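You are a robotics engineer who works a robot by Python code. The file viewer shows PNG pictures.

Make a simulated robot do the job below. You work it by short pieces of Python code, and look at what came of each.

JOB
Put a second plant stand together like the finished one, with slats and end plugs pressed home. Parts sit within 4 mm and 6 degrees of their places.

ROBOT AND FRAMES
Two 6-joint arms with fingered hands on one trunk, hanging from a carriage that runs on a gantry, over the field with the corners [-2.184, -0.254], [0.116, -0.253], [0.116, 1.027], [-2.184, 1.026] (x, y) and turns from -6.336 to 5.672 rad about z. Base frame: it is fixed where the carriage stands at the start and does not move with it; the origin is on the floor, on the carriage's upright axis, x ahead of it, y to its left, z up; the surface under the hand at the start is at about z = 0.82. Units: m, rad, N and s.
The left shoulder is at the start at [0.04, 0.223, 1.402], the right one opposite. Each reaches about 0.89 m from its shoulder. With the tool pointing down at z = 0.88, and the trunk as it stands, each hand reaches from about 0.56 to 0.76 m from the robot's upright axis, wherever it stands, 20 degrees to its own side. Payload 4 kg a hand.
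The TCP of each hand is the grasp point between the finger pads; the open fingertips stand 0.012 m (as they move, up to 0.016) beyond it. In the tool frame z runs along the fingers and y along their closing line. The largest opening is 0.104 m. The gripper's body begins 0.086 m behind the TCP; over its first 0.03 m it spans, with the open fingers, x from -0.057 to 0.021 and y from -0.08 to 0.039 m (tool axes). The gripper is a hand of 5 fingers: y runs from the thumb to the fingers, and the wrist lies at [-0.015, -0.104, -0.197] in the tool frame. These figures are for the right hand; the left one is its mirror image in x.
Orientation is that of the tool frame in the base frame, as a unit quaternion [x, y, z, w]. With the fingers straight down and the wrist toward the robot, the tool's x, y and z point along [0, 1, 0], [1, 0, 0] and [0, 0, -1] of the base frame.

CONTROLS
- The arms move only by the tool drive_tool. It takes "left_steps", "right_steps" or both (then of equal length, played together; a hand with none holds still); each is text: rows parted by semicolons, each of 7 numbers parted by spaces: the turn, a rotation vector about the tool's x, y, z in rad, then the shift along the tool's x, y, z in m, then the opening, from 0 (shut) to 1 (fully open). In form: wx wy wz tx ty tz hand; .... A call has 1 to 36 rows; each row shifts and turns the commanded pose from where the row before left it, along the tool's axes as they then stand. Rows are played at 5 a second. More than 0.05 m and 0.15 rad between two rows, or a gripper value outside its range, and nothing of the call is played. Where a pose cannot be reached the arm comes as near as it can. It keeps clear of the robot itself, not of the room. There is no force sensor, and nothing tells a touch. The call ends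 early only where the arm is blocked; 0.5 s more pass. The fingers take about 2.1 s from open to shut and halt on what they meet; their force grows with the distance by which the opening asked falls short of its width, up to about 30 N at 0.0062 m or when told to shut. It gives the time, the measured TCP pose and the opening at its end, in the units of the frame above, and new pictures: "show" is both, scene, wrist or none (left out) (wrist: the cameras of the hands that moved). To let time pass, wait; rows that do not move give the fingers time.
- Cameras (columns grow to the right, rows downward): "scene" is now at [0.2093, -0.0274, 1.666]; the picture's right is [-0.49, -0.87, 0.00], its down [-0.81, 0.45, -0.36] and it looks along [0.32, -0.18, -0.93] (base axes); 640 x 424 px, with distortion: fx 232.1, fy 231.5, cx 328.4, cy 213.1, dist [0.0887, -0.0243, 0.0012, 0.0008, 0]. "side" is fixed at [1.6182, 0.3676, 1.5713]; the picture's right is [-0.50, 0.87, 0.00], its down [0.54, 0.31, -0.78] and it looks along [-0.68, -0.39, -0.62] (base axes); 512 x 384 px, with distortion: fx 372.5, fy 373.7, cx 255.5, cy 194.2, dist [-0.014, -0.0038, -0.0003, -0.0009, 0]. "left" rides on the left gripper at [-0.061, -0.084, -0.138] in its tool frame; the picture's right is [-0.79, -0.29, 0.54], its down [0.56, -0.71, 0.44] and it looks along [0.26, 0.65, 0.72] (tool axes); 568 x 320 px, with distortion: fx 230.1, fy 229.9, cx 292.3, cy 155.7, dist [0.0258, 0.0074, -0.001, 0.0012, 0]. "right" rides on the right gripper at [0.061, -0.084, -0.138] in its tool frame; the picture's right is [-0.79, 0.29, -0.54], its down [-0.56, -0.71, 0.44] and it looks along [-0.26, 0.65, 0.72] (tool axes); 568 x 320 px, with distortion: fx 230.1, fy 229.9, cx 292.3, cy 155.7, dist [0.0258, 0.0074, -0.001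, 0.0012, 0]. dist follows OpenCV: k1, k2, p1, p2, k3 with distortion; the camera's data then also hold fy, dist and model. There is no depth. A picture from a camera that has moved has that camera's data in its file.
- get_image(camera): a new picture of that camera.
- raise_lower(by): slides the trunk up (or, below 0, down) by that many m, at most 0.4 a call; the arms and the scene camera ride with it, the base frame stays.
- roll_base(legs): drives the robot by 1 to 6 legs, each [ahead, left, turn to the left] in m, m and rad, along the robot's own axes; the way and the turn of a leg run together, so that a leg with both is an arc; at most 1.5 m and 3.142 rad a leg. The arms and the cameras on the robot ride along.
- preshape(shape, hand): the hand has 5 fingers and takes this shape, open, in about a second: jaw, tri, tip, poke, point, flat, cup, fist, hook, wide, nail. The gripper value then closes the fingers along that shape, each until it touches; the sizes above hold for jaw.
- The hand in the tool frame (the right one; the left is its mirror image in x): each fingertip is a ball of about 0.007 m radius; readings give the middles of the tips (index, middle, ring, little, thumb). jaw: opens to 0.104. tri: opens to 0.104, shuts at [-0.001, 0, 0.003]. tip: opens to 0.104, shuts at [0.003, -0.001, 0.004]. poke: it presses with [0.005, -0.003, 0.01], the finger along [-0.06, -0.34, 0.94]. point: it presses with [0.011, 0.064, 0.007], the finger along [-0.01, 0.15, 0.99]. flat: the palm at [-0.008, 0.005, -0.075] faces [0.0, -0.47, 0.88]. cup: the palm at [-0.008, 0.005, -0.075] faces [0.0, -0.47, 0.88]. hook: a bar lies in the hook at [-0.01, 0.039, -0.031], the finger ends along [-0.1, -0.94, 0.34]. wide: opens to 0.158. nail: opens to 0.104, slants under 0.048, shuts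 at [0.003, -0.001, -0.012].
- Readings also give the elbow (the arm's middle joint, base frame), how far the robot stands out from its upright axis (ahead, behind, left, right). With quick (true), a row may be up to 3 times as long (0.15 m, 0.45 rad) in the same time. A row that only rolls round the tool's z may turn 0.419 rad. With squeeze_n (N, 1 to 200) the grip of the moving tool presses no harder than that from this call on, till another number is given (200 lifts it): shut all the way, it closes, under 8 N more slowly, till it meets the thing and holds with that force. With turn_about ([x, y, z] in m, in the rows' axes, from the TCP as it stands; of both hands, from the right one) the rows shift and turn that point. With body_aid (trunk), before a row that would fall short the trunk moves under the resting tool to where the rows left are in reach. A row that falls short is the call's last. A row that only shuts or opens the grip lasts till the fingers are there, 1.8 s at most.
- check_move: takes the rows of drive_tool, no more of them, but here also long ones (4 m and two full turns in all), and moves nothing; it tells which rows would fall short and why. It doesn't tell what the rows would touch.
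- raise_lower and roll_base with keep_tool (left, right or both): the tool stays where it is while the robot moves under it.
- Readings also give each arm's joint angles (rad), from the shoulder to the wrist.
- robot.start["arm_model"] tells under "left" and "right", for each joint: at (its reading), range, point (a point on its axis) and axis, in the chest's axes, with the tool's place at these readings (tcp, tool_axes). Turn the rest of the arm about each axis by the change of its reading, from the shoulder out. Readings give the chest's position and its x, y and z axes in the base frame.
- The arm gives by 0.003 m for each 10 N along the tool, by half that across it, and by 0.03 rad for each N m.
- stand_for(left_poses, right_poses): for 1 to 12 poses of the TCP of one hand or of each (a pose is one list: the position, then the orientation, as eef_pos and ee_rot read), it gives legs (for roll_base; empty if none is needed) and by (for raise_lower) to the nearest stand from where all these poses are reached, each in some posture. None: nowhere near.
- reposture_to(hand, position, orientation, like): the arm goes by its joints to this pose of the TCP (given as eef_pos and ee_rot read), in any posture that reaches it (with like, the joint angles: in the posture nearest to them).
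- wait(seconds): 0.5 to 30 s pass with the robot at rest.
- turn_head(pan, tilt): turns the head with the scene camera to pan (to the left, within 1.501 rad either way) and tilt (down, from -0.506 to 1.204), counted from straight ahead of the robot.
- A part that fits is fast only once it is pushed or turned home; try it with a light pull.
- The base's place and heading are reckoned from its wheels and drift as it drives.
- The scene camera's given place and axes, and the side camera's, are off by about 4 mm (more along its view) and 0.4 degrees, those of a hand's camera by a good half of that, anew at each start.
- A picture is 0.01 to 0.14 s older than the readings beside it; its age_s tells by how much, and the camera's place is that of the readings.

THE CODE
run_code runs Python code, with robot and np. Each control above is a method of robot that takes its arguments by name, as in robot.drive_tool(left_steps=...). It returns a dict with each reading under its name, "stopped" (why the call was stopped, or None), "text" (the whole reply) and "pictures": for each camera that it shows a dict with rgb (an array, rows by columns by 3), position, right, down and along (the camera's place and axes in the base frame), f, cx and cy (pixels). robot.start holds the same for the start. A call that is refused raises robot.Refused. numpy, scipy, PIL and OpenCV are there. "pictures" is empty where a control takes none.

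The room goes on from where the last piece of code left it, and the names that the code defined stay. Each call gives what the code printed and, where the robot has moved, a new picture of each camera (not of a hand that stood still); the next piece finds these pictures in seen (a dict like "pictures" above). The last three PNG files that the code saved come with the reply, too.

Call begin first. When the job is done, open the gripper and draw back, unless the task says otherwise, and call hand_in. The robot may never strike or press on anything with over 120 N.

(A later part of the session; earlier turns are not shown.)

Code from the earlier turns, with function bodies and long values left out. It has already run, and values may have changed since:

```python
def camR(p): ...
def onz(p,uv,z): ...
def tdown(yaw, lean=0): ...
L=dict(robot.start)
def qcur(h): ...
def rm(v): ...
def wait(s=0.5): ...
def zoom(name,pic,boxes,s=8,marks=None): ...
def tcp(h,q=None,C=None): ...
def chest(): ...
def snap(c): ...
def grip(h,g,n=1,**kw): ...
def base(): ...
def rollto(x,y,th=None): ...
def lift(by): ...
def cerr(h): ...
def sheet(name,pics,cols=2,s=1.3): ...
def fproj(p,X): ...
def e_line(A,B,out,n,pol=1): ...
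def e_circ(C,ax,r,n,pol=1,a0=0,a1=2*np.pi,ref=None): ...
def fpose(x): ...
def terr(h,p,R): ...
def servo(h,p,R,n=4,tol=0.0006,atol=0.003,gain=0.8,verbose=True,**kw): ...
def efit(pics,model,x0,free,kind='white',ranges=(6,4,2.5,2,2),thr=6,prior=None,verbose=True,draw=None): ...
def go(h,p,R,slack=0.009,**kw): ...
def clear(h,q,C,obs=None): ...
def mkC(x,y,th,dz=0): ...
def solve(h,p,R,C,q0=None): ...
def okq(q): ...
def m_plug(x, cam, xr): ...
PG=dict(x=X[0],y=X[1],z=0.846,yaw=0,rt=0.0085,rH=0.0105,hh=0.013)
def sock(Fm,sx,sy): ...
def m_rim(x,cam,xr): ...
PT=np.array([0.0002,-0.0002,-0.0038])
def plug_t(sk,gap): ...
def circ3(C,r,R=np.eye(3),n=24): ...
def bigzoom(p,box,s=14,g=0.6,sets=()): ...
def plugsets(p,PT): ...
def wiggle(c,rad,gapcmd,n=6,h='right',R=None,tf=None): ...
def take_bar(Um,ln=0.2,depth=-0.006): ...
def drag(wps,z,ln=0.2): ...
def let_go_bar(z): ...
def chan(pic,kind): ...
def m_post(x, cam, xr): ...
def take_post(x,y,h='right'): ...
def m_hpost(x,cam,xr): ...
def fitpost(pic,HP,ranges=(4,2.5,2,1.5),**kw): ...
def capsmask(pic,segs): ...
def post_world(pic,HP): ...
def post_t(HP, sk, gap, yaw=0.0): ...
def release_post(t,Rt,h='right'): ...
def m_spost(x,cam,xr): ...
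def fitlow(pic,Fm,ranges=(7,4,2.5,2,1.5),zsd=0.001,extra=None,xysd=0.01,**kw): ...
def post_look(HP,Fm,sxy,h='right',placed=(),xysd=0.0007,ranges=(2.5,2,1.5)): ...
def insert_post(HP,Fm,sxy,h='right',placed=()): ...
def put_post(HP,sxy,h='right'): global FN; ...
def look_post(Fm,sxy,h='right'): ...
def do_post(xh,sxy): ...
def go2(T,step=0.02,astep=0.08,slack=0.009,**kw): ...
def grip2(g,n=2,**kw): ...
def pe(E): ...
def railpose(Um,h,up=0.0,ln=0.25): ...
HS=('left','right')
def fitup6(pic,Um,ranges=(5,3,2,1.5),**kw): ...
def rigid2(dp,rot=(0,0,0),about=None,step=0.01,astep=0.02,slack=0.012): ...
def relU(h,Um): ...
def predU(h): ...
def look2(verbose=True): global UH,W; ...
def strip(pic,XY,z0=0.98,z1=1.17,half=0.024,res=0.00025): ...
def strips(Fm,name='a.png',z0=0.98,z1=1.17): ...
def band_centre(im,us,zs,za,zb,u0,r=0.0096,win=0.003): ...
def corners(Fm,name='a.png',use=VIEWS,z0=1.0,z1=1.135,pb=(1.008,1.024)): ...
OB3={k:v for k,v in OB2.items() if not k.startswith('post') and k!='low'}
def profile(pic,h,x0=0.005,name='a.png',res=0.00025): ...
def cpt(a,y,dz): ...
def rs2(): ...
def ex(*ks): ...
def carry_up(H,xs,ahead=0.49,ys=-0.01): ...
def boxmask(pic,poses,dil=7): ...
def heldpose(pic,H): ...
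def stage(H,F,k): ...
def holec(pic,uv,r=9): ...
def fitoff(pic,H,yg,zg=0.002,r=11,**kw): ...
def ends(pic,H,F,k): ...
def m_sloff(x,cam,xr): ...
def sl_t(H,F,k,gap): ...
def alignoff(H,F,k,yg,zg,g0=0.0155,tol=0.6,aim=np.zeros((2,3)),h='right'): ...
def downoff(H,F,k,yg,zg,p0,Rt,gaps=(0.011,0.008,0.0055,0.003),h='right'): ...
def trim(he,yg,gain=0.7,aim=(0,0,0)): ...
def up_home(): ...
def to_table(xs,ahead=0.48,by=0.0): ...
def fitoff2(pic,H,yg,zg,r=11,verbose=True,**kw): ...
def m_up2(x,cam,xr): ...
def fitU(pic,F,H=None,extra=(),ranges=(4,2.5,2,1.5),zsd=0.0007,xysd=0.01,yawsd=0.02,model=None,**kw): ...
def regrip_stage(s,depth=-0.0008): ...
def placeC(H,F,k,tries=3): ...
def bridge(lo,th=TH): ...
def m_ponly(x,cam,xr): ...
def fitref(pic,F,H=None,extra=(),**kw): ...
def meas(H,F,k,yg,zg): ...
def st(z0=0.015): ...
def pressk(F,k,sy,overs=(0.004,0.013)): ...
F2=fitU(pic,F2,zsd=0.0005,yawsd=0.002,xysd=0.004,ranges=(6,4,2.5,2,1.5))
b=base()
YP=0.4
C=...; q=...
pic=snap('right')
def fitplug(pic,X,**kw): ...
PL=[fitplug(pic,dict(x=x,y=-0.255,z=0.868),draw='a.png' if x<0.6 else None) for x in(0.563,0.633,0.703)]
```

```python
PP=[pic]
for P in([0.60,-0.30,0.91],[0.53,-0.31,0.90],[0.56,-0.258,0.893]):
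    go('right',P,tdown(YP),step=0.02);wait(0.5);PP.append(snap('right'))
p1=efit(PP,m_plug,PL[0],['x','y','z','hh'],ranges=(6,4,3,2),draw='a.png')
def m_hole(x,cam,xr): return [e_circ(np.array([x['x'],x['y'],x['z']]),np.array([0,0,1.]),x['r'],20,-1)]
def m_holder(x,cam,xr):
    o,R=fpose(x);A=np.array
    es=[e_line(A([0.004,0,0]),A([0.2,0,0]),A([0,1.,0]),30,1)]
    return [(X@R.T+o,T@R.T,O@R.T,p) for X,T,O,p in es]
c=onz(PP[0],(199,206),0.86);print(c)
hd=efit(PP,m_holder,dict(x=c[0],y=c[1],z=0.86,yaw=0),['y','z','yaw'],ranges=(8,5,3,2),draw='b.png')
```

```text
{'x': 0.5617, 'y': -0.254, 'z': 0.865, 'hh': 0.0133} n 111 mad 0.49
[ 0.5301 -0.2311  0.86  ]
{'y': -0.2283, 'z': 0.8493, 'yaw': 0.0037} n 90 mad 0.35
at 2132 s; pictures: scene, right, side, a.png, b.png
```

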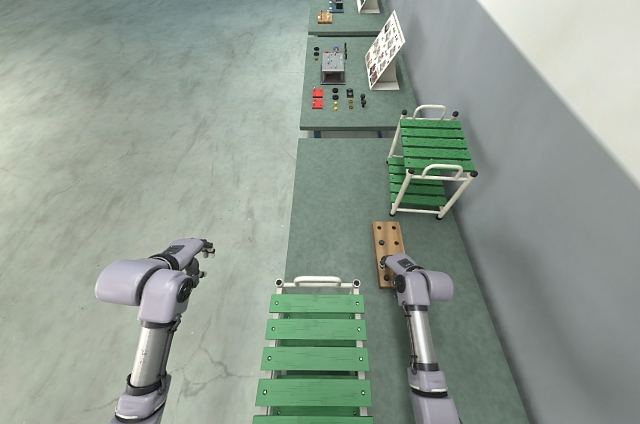

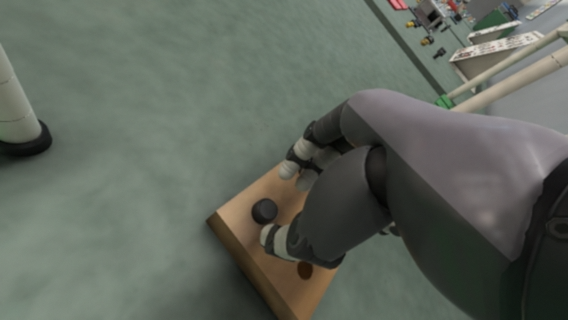

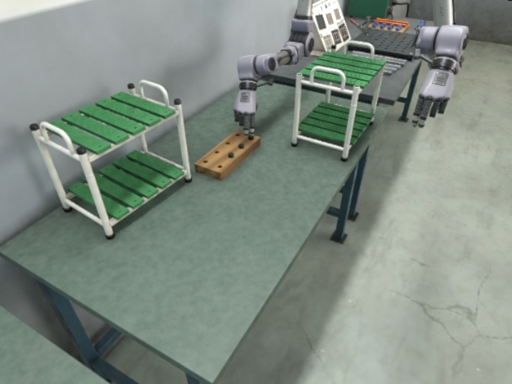

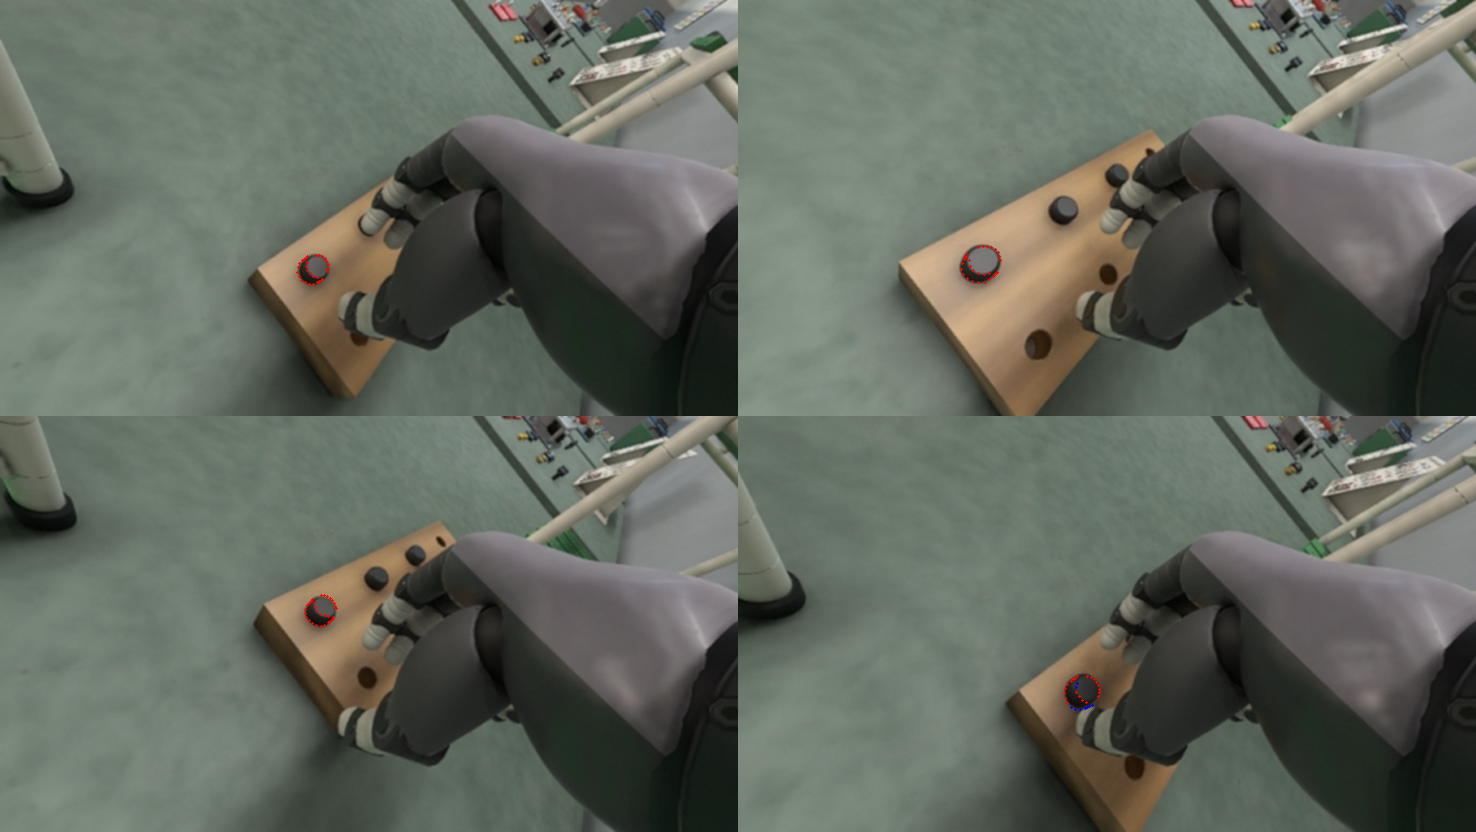

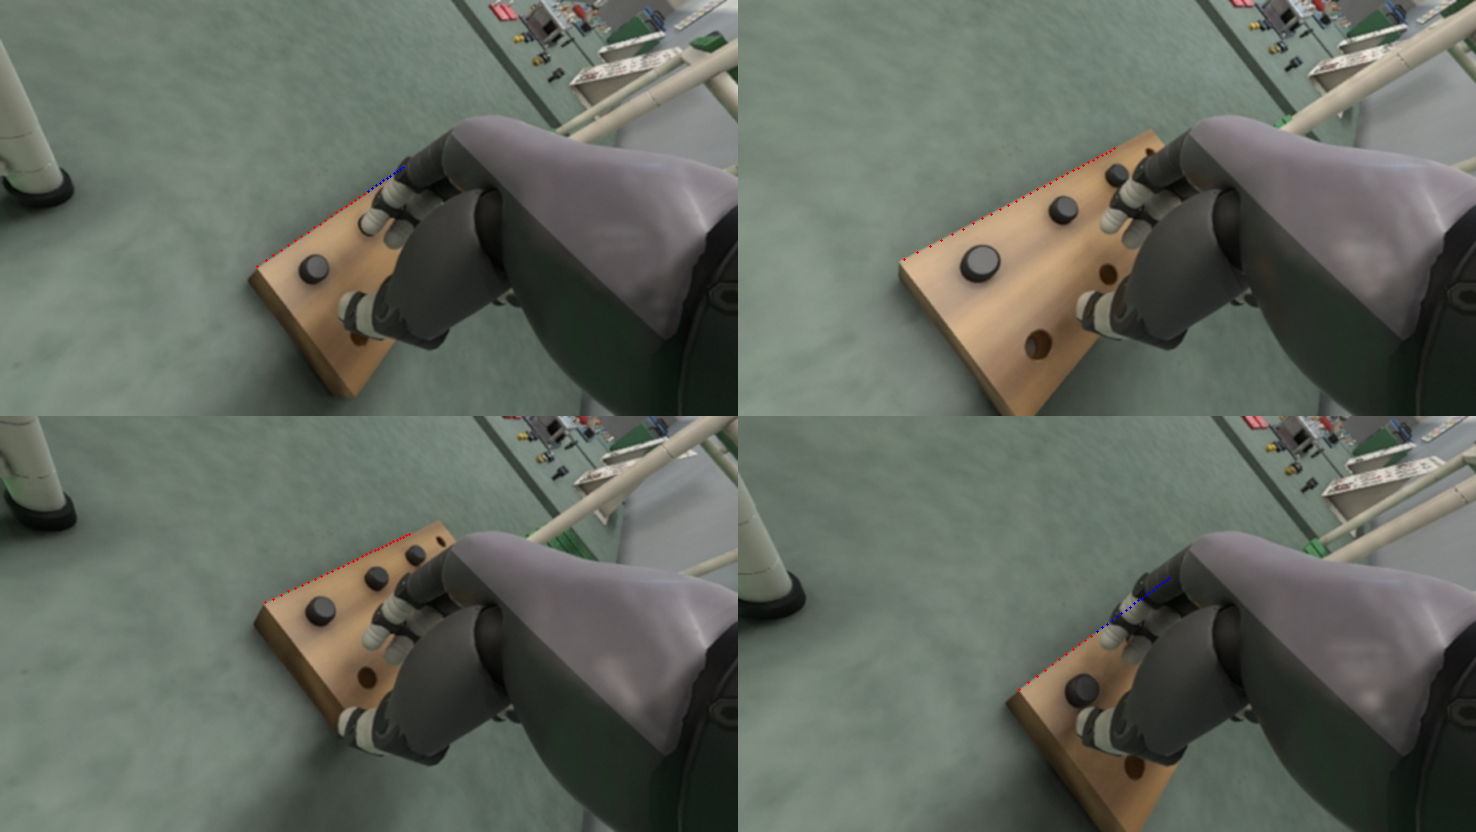

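```python
grip('right',0.32,2)
Rg=tdown(YP);c=np.array([0.562,-0.254,0.0]);pg=c-Rg@[-0.001,-0.0005,0]
servo('right',pg+[0,0,0.878],Rg,n=3,gain=0.6,tol=0.0008,atol=0.006,step=0.005,verbose=False)
pic=snap('right');r=efit([pic],m_plug,dict(p1,z=0.864,hh=0.0117),['x','y'],ranges=(5,3,2))
for z in(0.868,0.865,0.862,0.8595):
    go('right',pg+[0,0,z],Rg,step=0.002);wait(0.5);e=terr('right',pg+[0,0,z],Rg);print(z,(e*1000).round(1),tcp('right')[0][2].round(4))
    if e[2]>0.0022: break
pic=snap('right');r=efit([pic],m_plug,dict(p1,z=0.864,hh=0.0117),['x','y'],ranges=(5,3,2))
p,R=tcp('right');print(R.T@(np.array([r['x'],r['y'],r['z']])-p),L['right_fingertips'])
zoom('b.png',pic,[(230,130,340,270)],6)
```

```text
{'x': 0.5622, 'y': -0.253} n 18 mad 0.23
0.868 [ 0.4 -0.9  0.3 -0.  -4.  -0.2] 0.8683
0.865 [-1.3 -0.6  0.8  1.5 -3.1 -0.8] 0.8658
0.862 [ 0.3 -1.1  4.1 -0.5 -4.  -1. ] 0.8661
{'x': 0.5631, 'y': -0.2538} n 18 mad 0.27
[-0.0001  0.0008  0.0021] [[0.0084, 0.0235, 0.0042], [-0.01, 0.0249, 0.0038], [-0.0262, -0.0072, -0.0546], [-0.0419, -0.0103, -0.0602], [-0.0003, -0.0249, 0.0024]]
at 2141 s; pictures: scene, right, side, b.png
```

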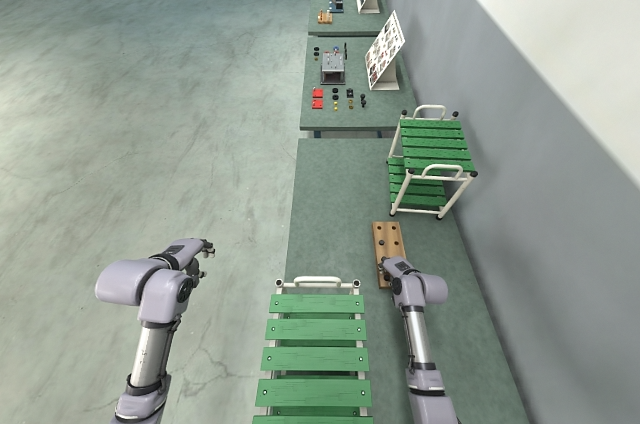

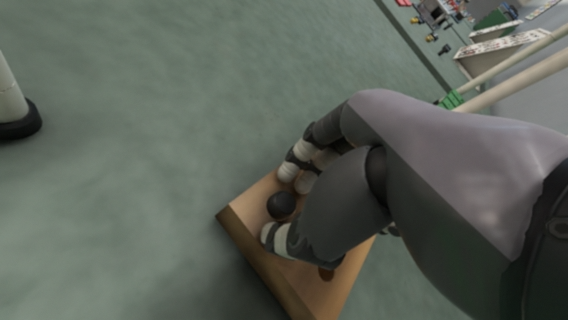

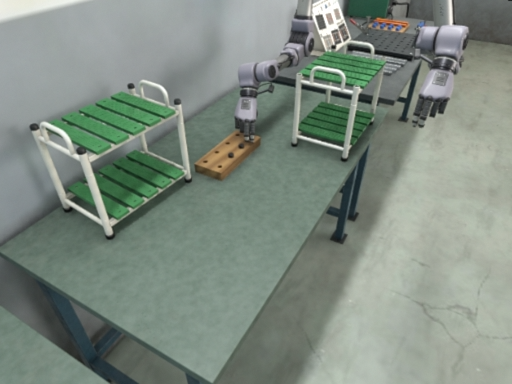

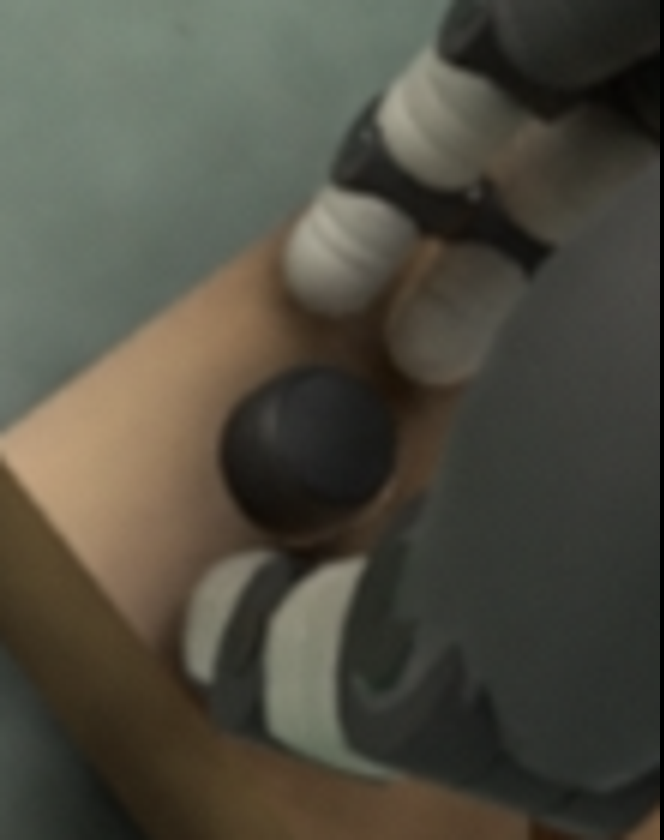

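```python
go('right',pg+[0,0,0.865],Rg,step=0.002);wait(0.5)
grip('right',0,3,squeeze_n=8);wait(0.5);print(L['right_opening'],L['right_fingertips'],cerr('right'))
Z=[snap('right')]
for z in(0.870,0.876,0.884):
    go('right',pg+[0,0,z],Rg,step=0.002);wait(0.5);Z.append(snap('right'));print(L['right_opening'],cerr('right'))
print(L['right_fingertips'])
sheet('b.png',[bigzoom(p,(250,160,320,245),7) for p in Z],2,1)
```

```text
0.0119 [[0.0072, 0.0133, 0.0037], [-0.0095, 0.0112, 0.0041], [-0.0273, -0.0067, -0.0654], [-0.042, -0.0093, -0.0691], [-0.0002, -0.0168, 0.0024]] [-0.6  0.8 -1.   2.3  4.5 -1.6]
0.0118 [ 0.1  1.1 -2.   3.8  3.8 -1.3]
0.0102 [-0.7  1.6 -2.1  4.4  2.3 -1.7]
0.0108 [ 0.3  0.9 -2.   2.8  3.1 -1.9]
[[0.0072, 0.0133, 0.0037], [-0.0098, 0.0107, 0.0038], [-0.0268, -0.0043, -0.0666], [-0.0429, -0.007, -0.0697], [-0.0009, -0.017, 0.0033]]
at 2150 s; pictures: scene, right, side, b.png
```

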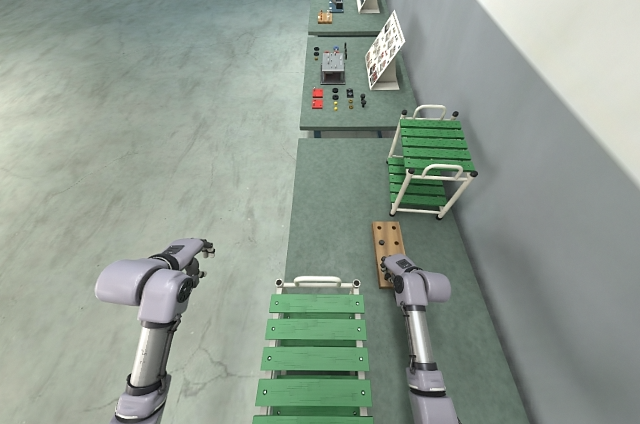

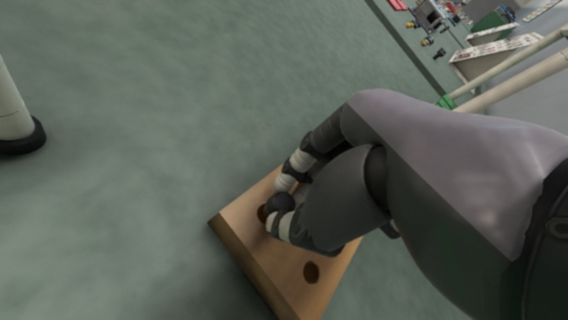

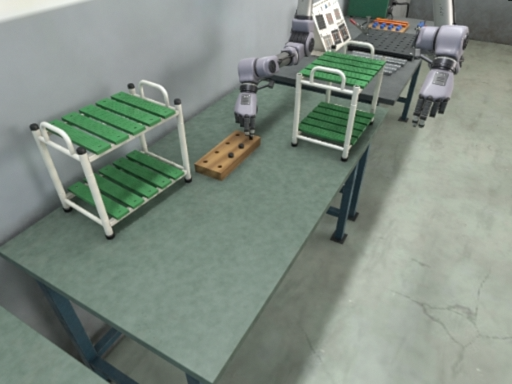

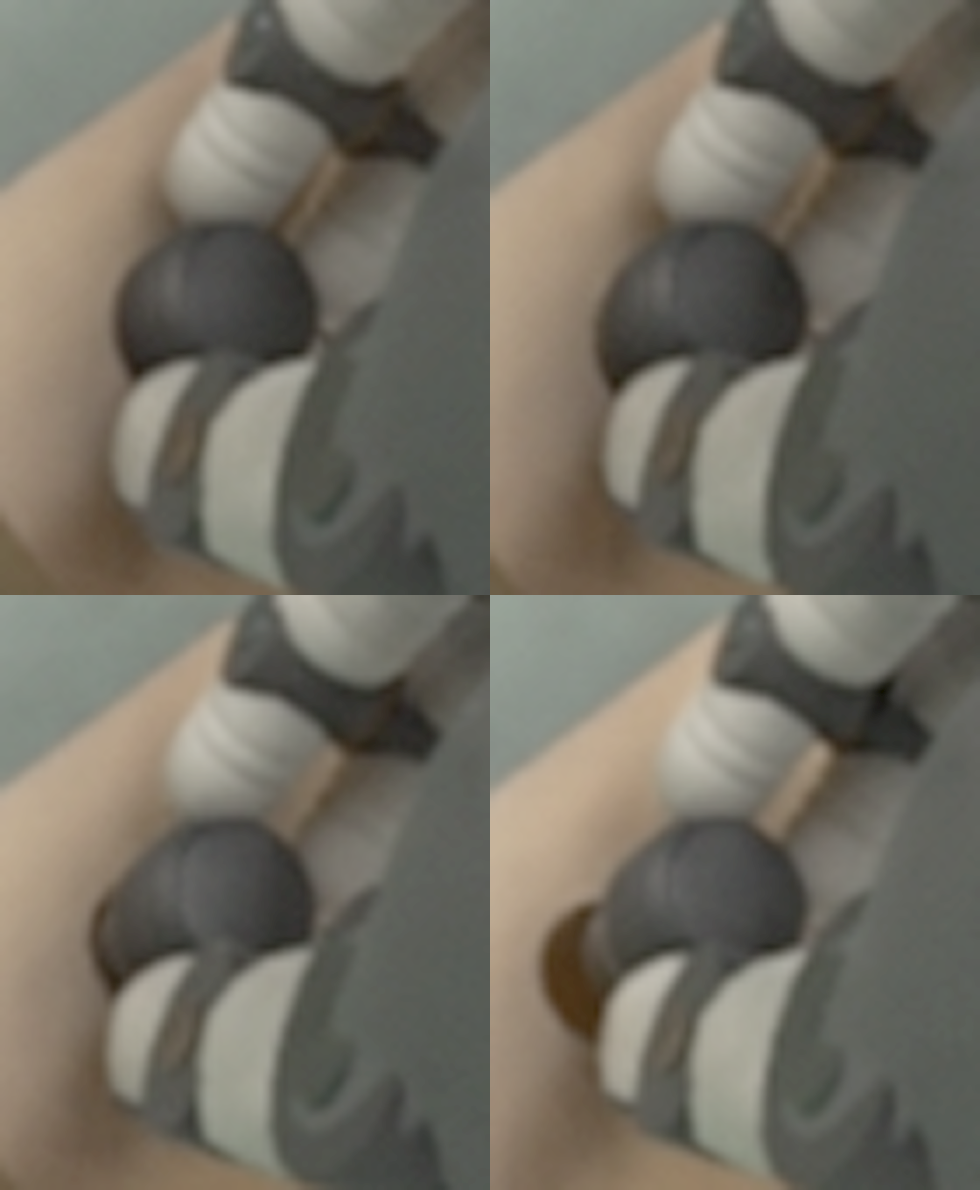

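```python
def plug_axis(Zg,pg,Rg,zh=0.854):
    HP=[]
    for d in([0.0,-0.025,0.895],[0.03,-0.03,0.90]):
        go('right',pg+d,Rg,step=0.008);wait(0.5);HP.append(snap('right'))
    p,R=Zg['tcp'];c=p+R@[-0.0005,-0.0005,0.012]
    rs=[efit([q],m_hole,dict(x=c[0],y=c[1],z=zh,r=0.0078),['x','y','r'],ranges=(5,3,2)) for q in HP]
    r=efit(HP,m_hole,rs[0],['x','y','z','r'],ranges=(3,2),draw='a.png')
    for q in rs+[r]: print((R.T@(np.array([q['x'],q['y'],q['z']])-p)*1000).round(1))
    return HP[-1],R.T@(np.array([np.mean([q[k] for q in rs]) for k in'xyz'])-p)
pic,PA=plug_axis(Z[0],pg,Rg)
def plugpic(pic,sets=()): return bigzoom(pic,(250,160,320,245),7,sets=sets)
sheet('b.png',[plugpic(Z[0]),plugpic(pic)],2,1);print(L['right_opening'],L['right_fingertips'])
```

```text
{'x': 0.5607, 'y': -0.2541, 'r': 0.0081} n 20 mad 0.10
{'x': 0.5615, 'y': -0.2532, 'r': 0.0082} n 20 mad 0.08
{'x': 0.5628, 'y': -0.2533, 'z': 0.8504, 'r': 0.0084} n 40 mad 0.33
[ 0.4 -1.4 12. ]
[ 0.9 -0.3 12. ]
[ 0.4  0.8 15.6]
0.0105 [[0.0072, 0.0133, 0.0037], [-0.0098, 0.0107, 0.0038], [-0.0268, -0.0043, -0.0666], [-0.0429, -0.007, -0.0697], [-0.0009, -0.017, 0.0033]]
at 2153 s; pictures: scene, right, side, a.png, b.png
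```

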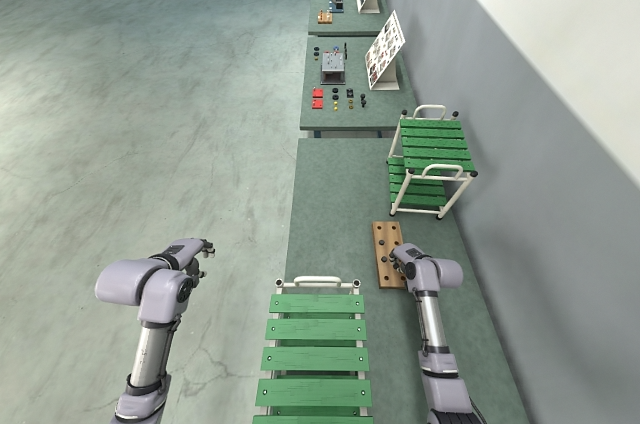

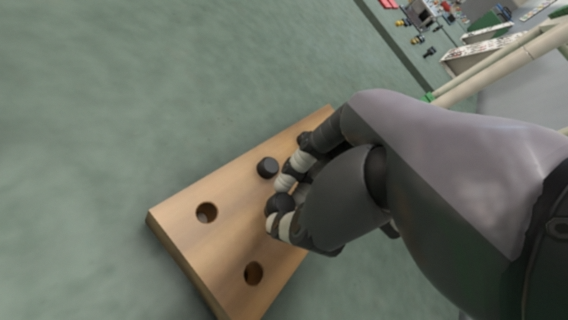

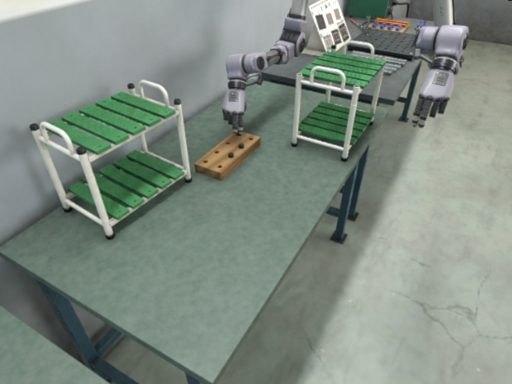

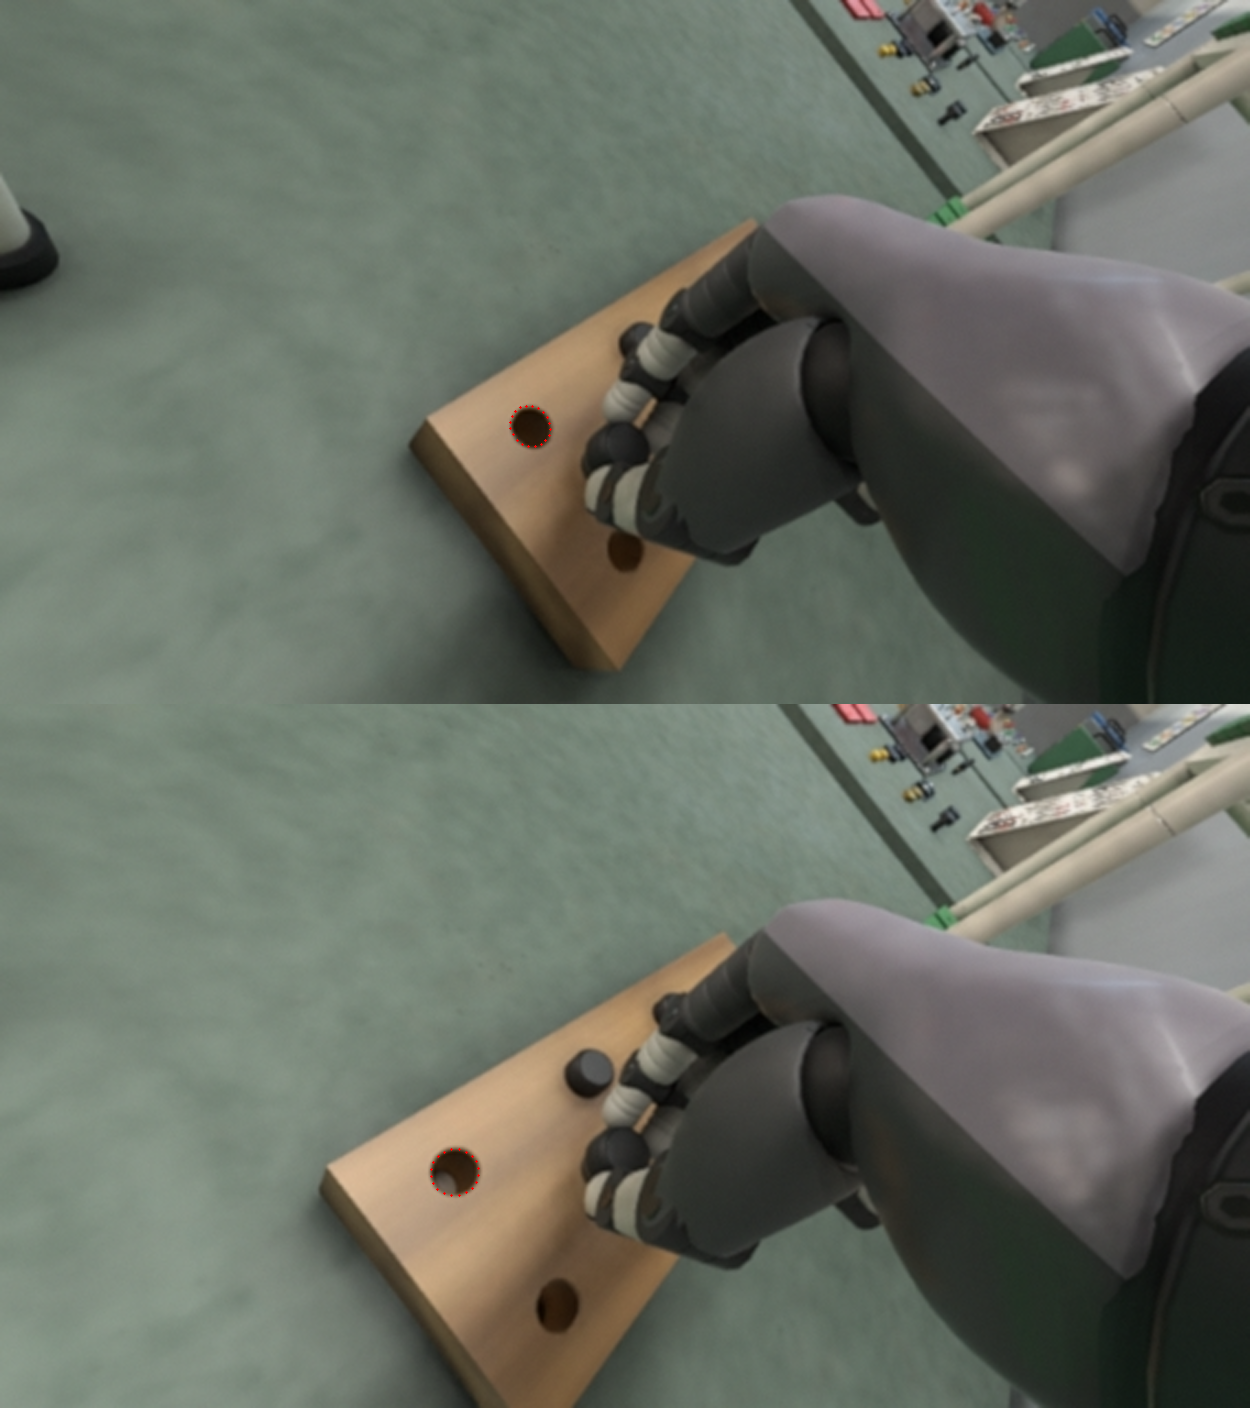

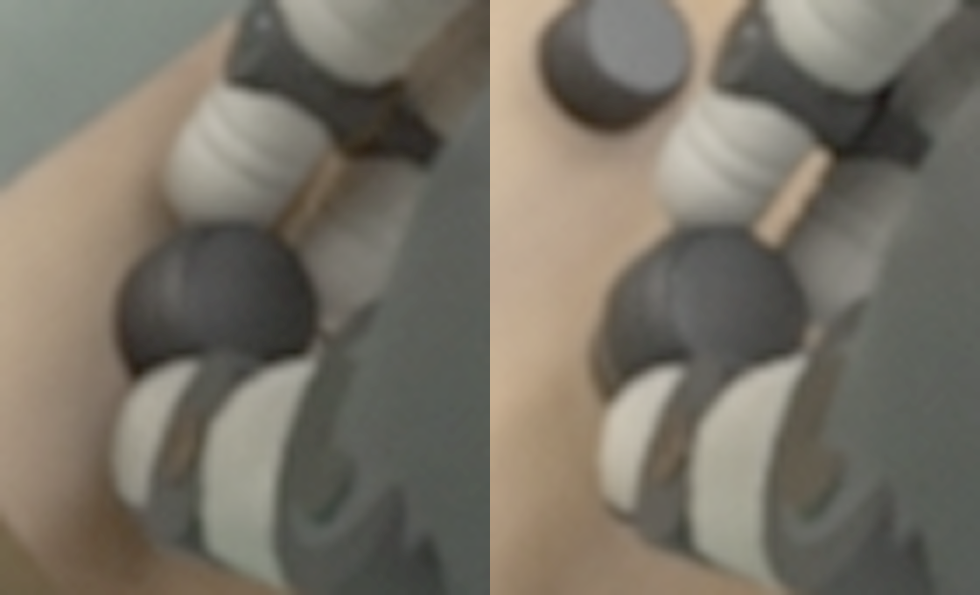

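```python
def baseclear(x,y,obs=None):
    b=base();dz=chest()[0][2]-1.4026
    return min(clear(h,qcur(h),mkC(b[0]+(x-b[0])*t,b[1]+(y-b[1])*t,b[2],dz),obs or OB3) for h in HS for t in np.linspace(0,1,15))
def safe_roll(x,y,th=None,lim=0.02):
    c=baseclear(x,y);print('roll clear',c);assert c[0]>lim;rollto(x,y,th);rs2()
def plug_up():
    t=cpt(0.50,-0.25,0);p=tcp('right')[0];go('right',[p[0],p[1],0.94],tdown(YP),step=0.012);go('right',[t[0],t[1],1.025],tdown(YP),step=0.02)
    lift(1.602-chest()[0][2]);rs2();print(L['right_opening'])
def to_corner(F,sx,sy):
    S=sock(F,sx,sy);b=base();bx=min(S[0]-0.51,-0.04)
    safe_roll(bx,b[1]);safe_roll(bx,S[1]+0.25);print(L['right_opening'])
    for z in(1.16,1.112):
        q,ok=solve('right',[S[0],S[1],z],tdown(YP),chest(),qcur('right'))[:2];print(ok,q.round(2),clear('right',q,chest(),ex('stand','table')))
plug_up();to_corner(F2,1,1)
pic=snap('right');sheet('b.png',[plugpic(Z[0]),plugpic(pic)],2,1)
```

```text
chest [0.0686, -0.0385, 1.6017]
0.0099
roll clear (0.156, 'stand')
base [-0.0386 -0.0376 -0.0042] [-0.0424, -0.0393, -0.003]
roll clear (0.07, 'hnear')
base [-0.0406  0.3465 -0.0113] [-0.0423, 0.3454, -0.015]
0.0102
True [ 0.18  0.08  1.82  0.32 -1.39 -0.36] (0.062, 'hfar')
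True [ 0.15  0.07  1.71  0.32 -1.26 -0.41] (0.015, 'hfar')
at 2162 s; pictures: scene, right, left, side, b.png
```

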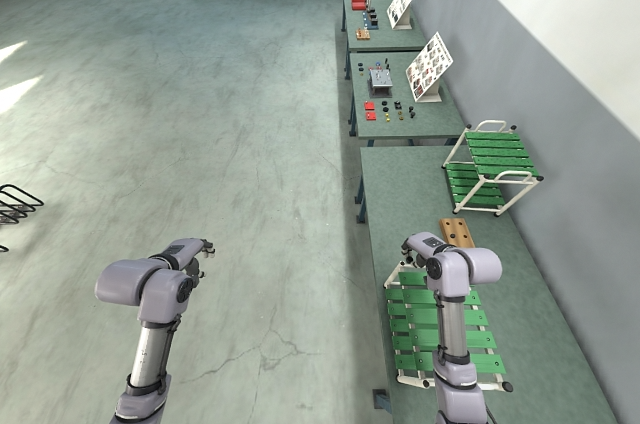

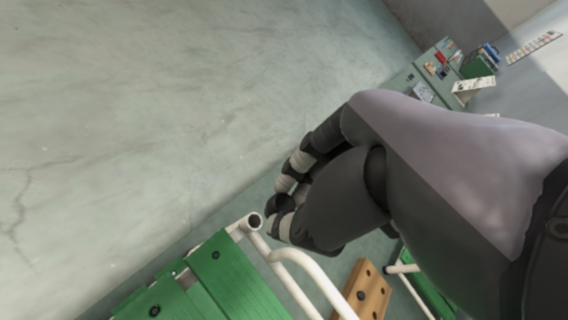

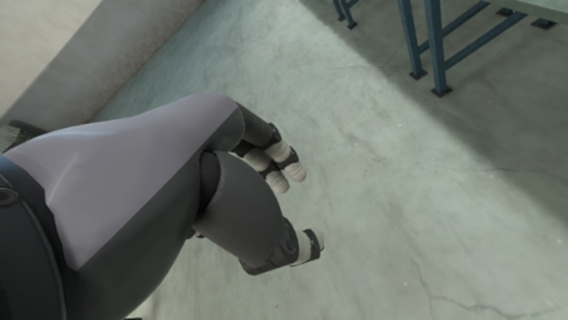

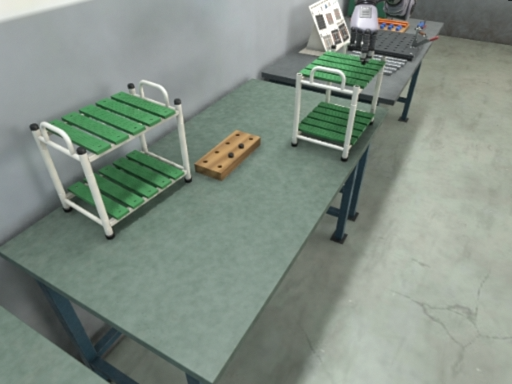

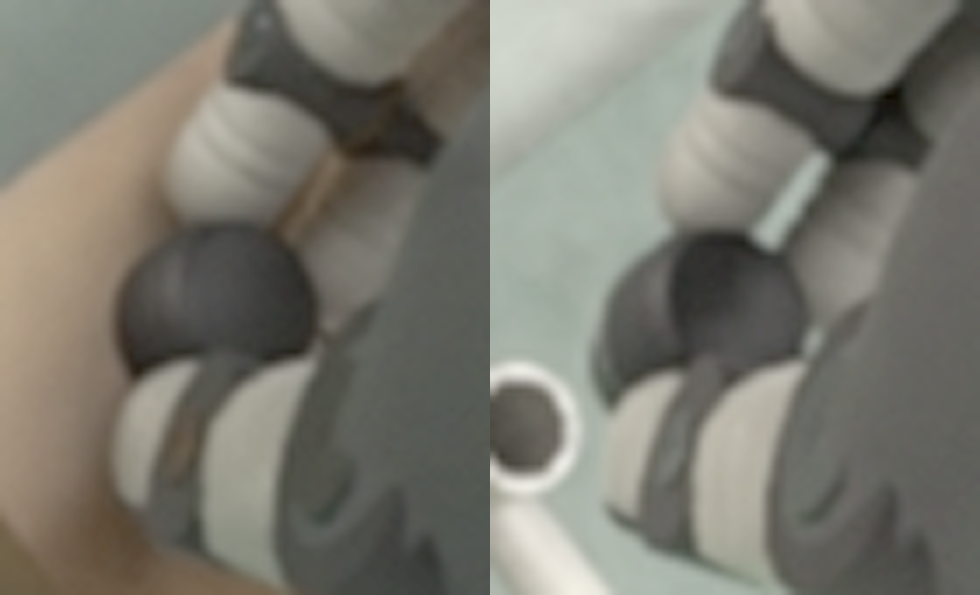

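```python
def find_rim(S,offs,yaw=YP):
    RP=[];r=dict(x=S[0],y=S[1],z=1.0992)
    for d in offs:
        go('right',np.array([r['x'],r['y'],1.0992])+d,tdown(yaw),step=0.012);wait(0.5);pic=snap('right');RP.append(pic)
        r=efit([pic],m_rim,r,['x','y'],ranges=(7,4,2.5,2))
    rr=efit(RP,m_rim,r,['x','y','z'],ranges=(3,2),prior={'z':0.001},draw='a.png')
    r=efit(RP,m_rim,dict(rr,z=1.0992),['x','y'],ranges=(3,2))
    return np.array([r['x'],r['y'],1.0992])
sk=find_rim(sock(F2,1,1),([0.0,-0.015,0.065],[0.04,-0.012,0.06],[0.03,-0.005,0.04]))
```

```text
{'x': 0.4758, 'y': 0.086} n 36 mad 0.20
{'x': 0.476, 'y': 0.0865} n 38 mad 0.16
{'x': 0.4754, 'y': 0.0866} n 33 mad 0.18
{'x': 0.4764, 'y': 0.0863, 'z': 1.0976} n 108 mad 0.28
{'x': 0.4758, 'y': 0.0864} n 107 mad 0.30
at 2168 s; pictures: scene, right, side, a.png
```

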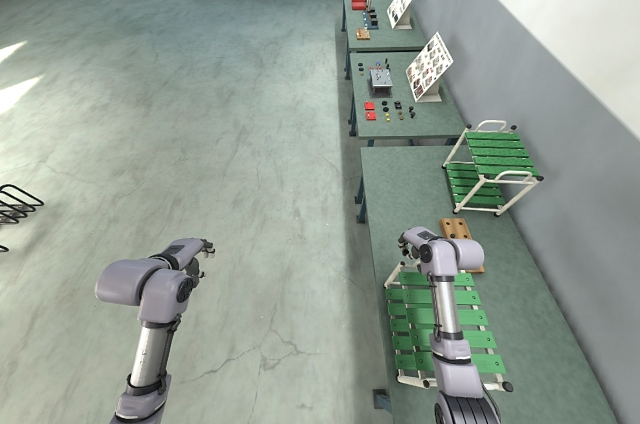

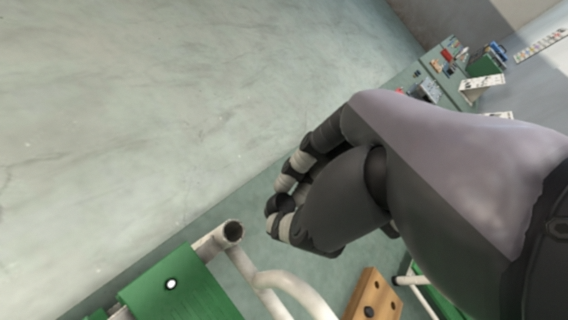

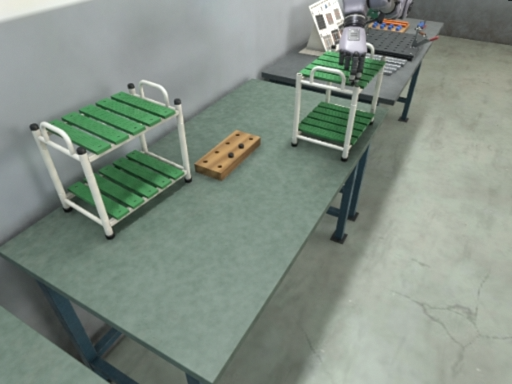

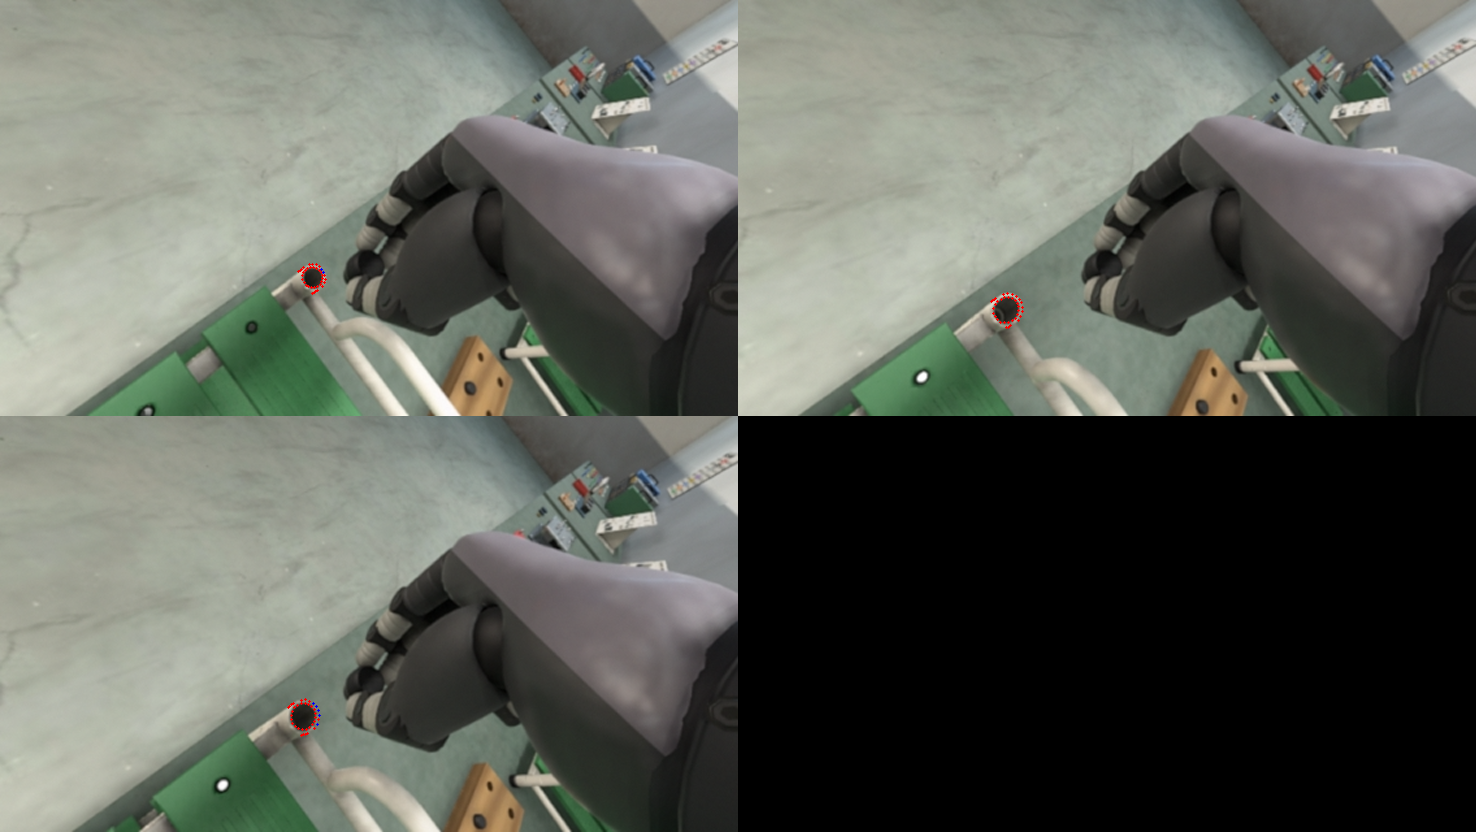

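```python
Rg=tdown(YP);PB=np.array([0.0006,-0.0012,0.012])
def plug_t(sk,gap): return sk+[0,0,gap]-Rg@PB
def insert(sk,off=(0,0),gaps=(0.013,0.010,0.007,0.004,0.001),lim=0.0022):
    off=np.r_[off,0];Q=[]
    servo('right',plug_t(sk,0.018)+off,Rg,n=4,gain=0.6,tol=0.0006,atol=0.006,step=0.005,verbose=False);Q.append(snap('right'))
    for gap in gaps:
        t=plug_t(sk,gap)+off;go('right',t,Rg,step=0.0015);wait(0.5);e=terr('right',t,Rg);Q.append(snap('right'));print(gap,(e*1000).round(1),L['right_opening'])
        if e[2]>lim: break
    sheet('b.png',[bigzoom(p,(240,160,320,245),6) for p in Q],3,1)
    return gap+e[2]
sk[2]=1.0987
g=insert(sk)
```

```text
0.013 [ 0.6 -0.5  0.6 -2.3  1.8  0.1] 0.0108
0.01 [ 1.1 -0.1  3.1 -0.6 -0.3  0.4] 0.0112
at 2176 s; pictures: scene, right, side, b.png
```

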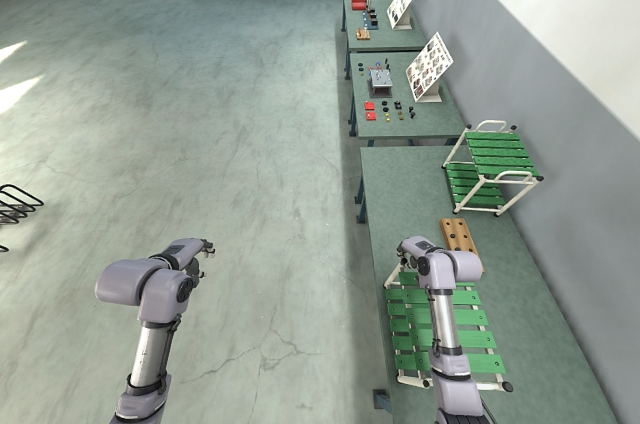

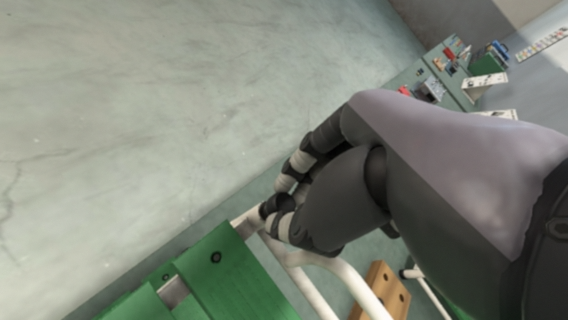

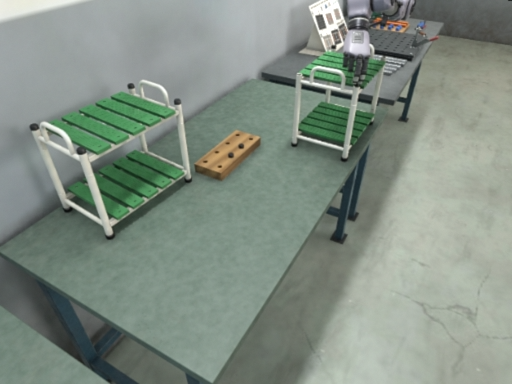

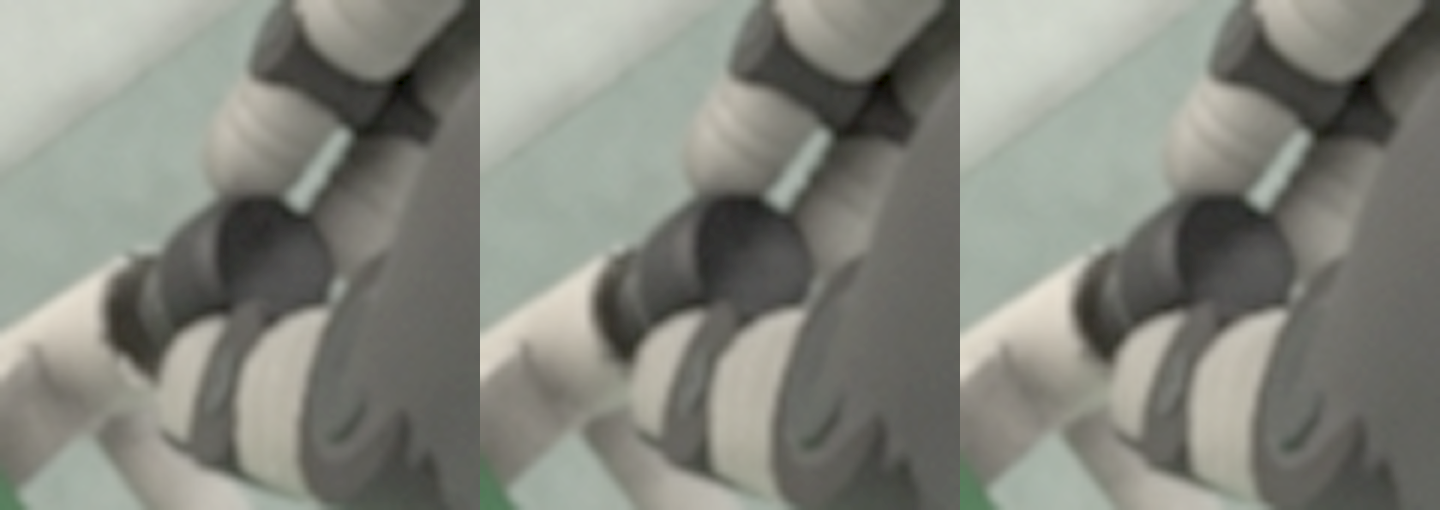

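```python
go('right',plug_t(sk,0.0145),Rg,step=0.0015);wait(0.5);pic=snap('right');pic['_R']=camR(pic);p,R=pic['tcp']
def plugsets(p,R,PB,tilt=(0,0)):
    Rl=R@rm(np.array([tilt[0],tilt[1],0.]));c=p+R@PB
    return [(circ3(c+Rl@[0,0,-0.0117],0.0082,Rl,30),(255,255,0)),(circ3(c,0.010,Rl,30),(0,255,0)),(circ3(c+Rl@[0,0,0.012],0.0068,Rl,30),(0,255,255))]
im1=bigzoom(pic,(245,180,305,240),12,sets=plugsets(p,R,PB)+[(circ3(sk,0.0075),(255,0,0))]);im2=bigzoom(pic,(245,180,305,240),12)
sheet('b.png',[im1,im2],2,1)
J=np.array([fproj(pic,(sk+R@d)[None])[0]-fproj(pic,sk[None])[0] for d in np.eye(3)*0.001]);print(J)
```

```text
[[-1.0107 -0.6176]
 [ 0.4512 -1.0697]
 [-0.5721  0.3141]]
at 2177 s; pictures: scene, side, b.png
```

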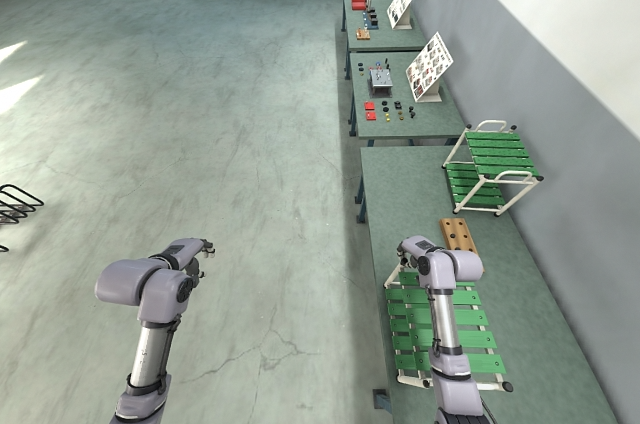

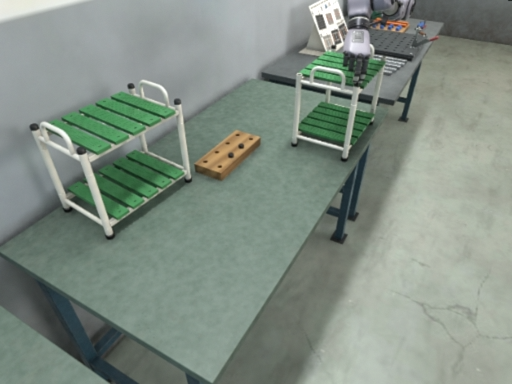

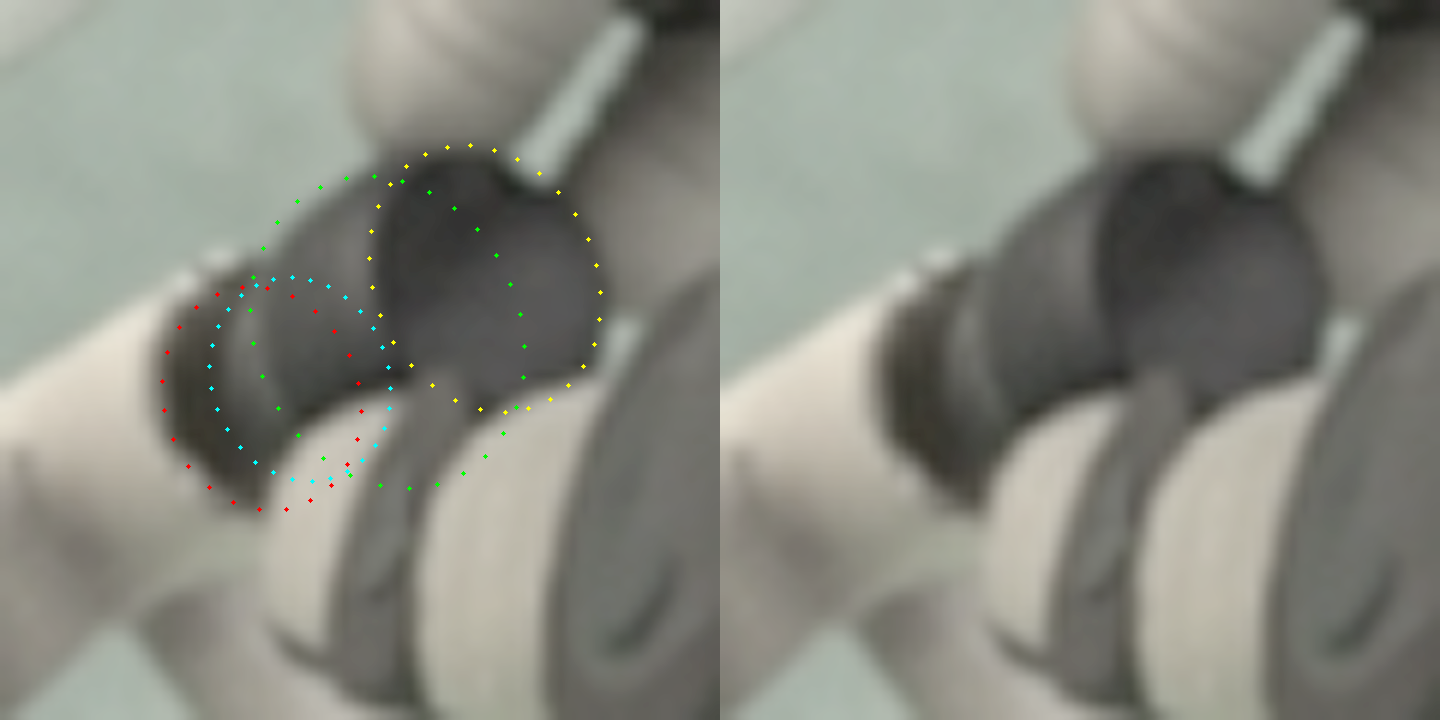

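```python
PB=np.array([-0.0014,-0.0005,0.012])
g=insert(sk)
```

```text
0.013 [ 0.1 -1.1  0.  -2.4  2.7  0.4] 0.0095
0.01 [ 0.5 -0.9  0.8 -2.3  2.2  0.8] 0.0095
0.007 [ 1.5 -0.4 -0.4 -1.6  2.  -0.1] 0.0095
0.004 [ 0.7 -0.1 -0.4 -1.7  4.4  0.8] 0.0095
0.001 [ 1.3  0.8  0.1 -2.   2.7  1.1] 0.0094
at 2185 s; pictures: scene, right, side, b.png
```

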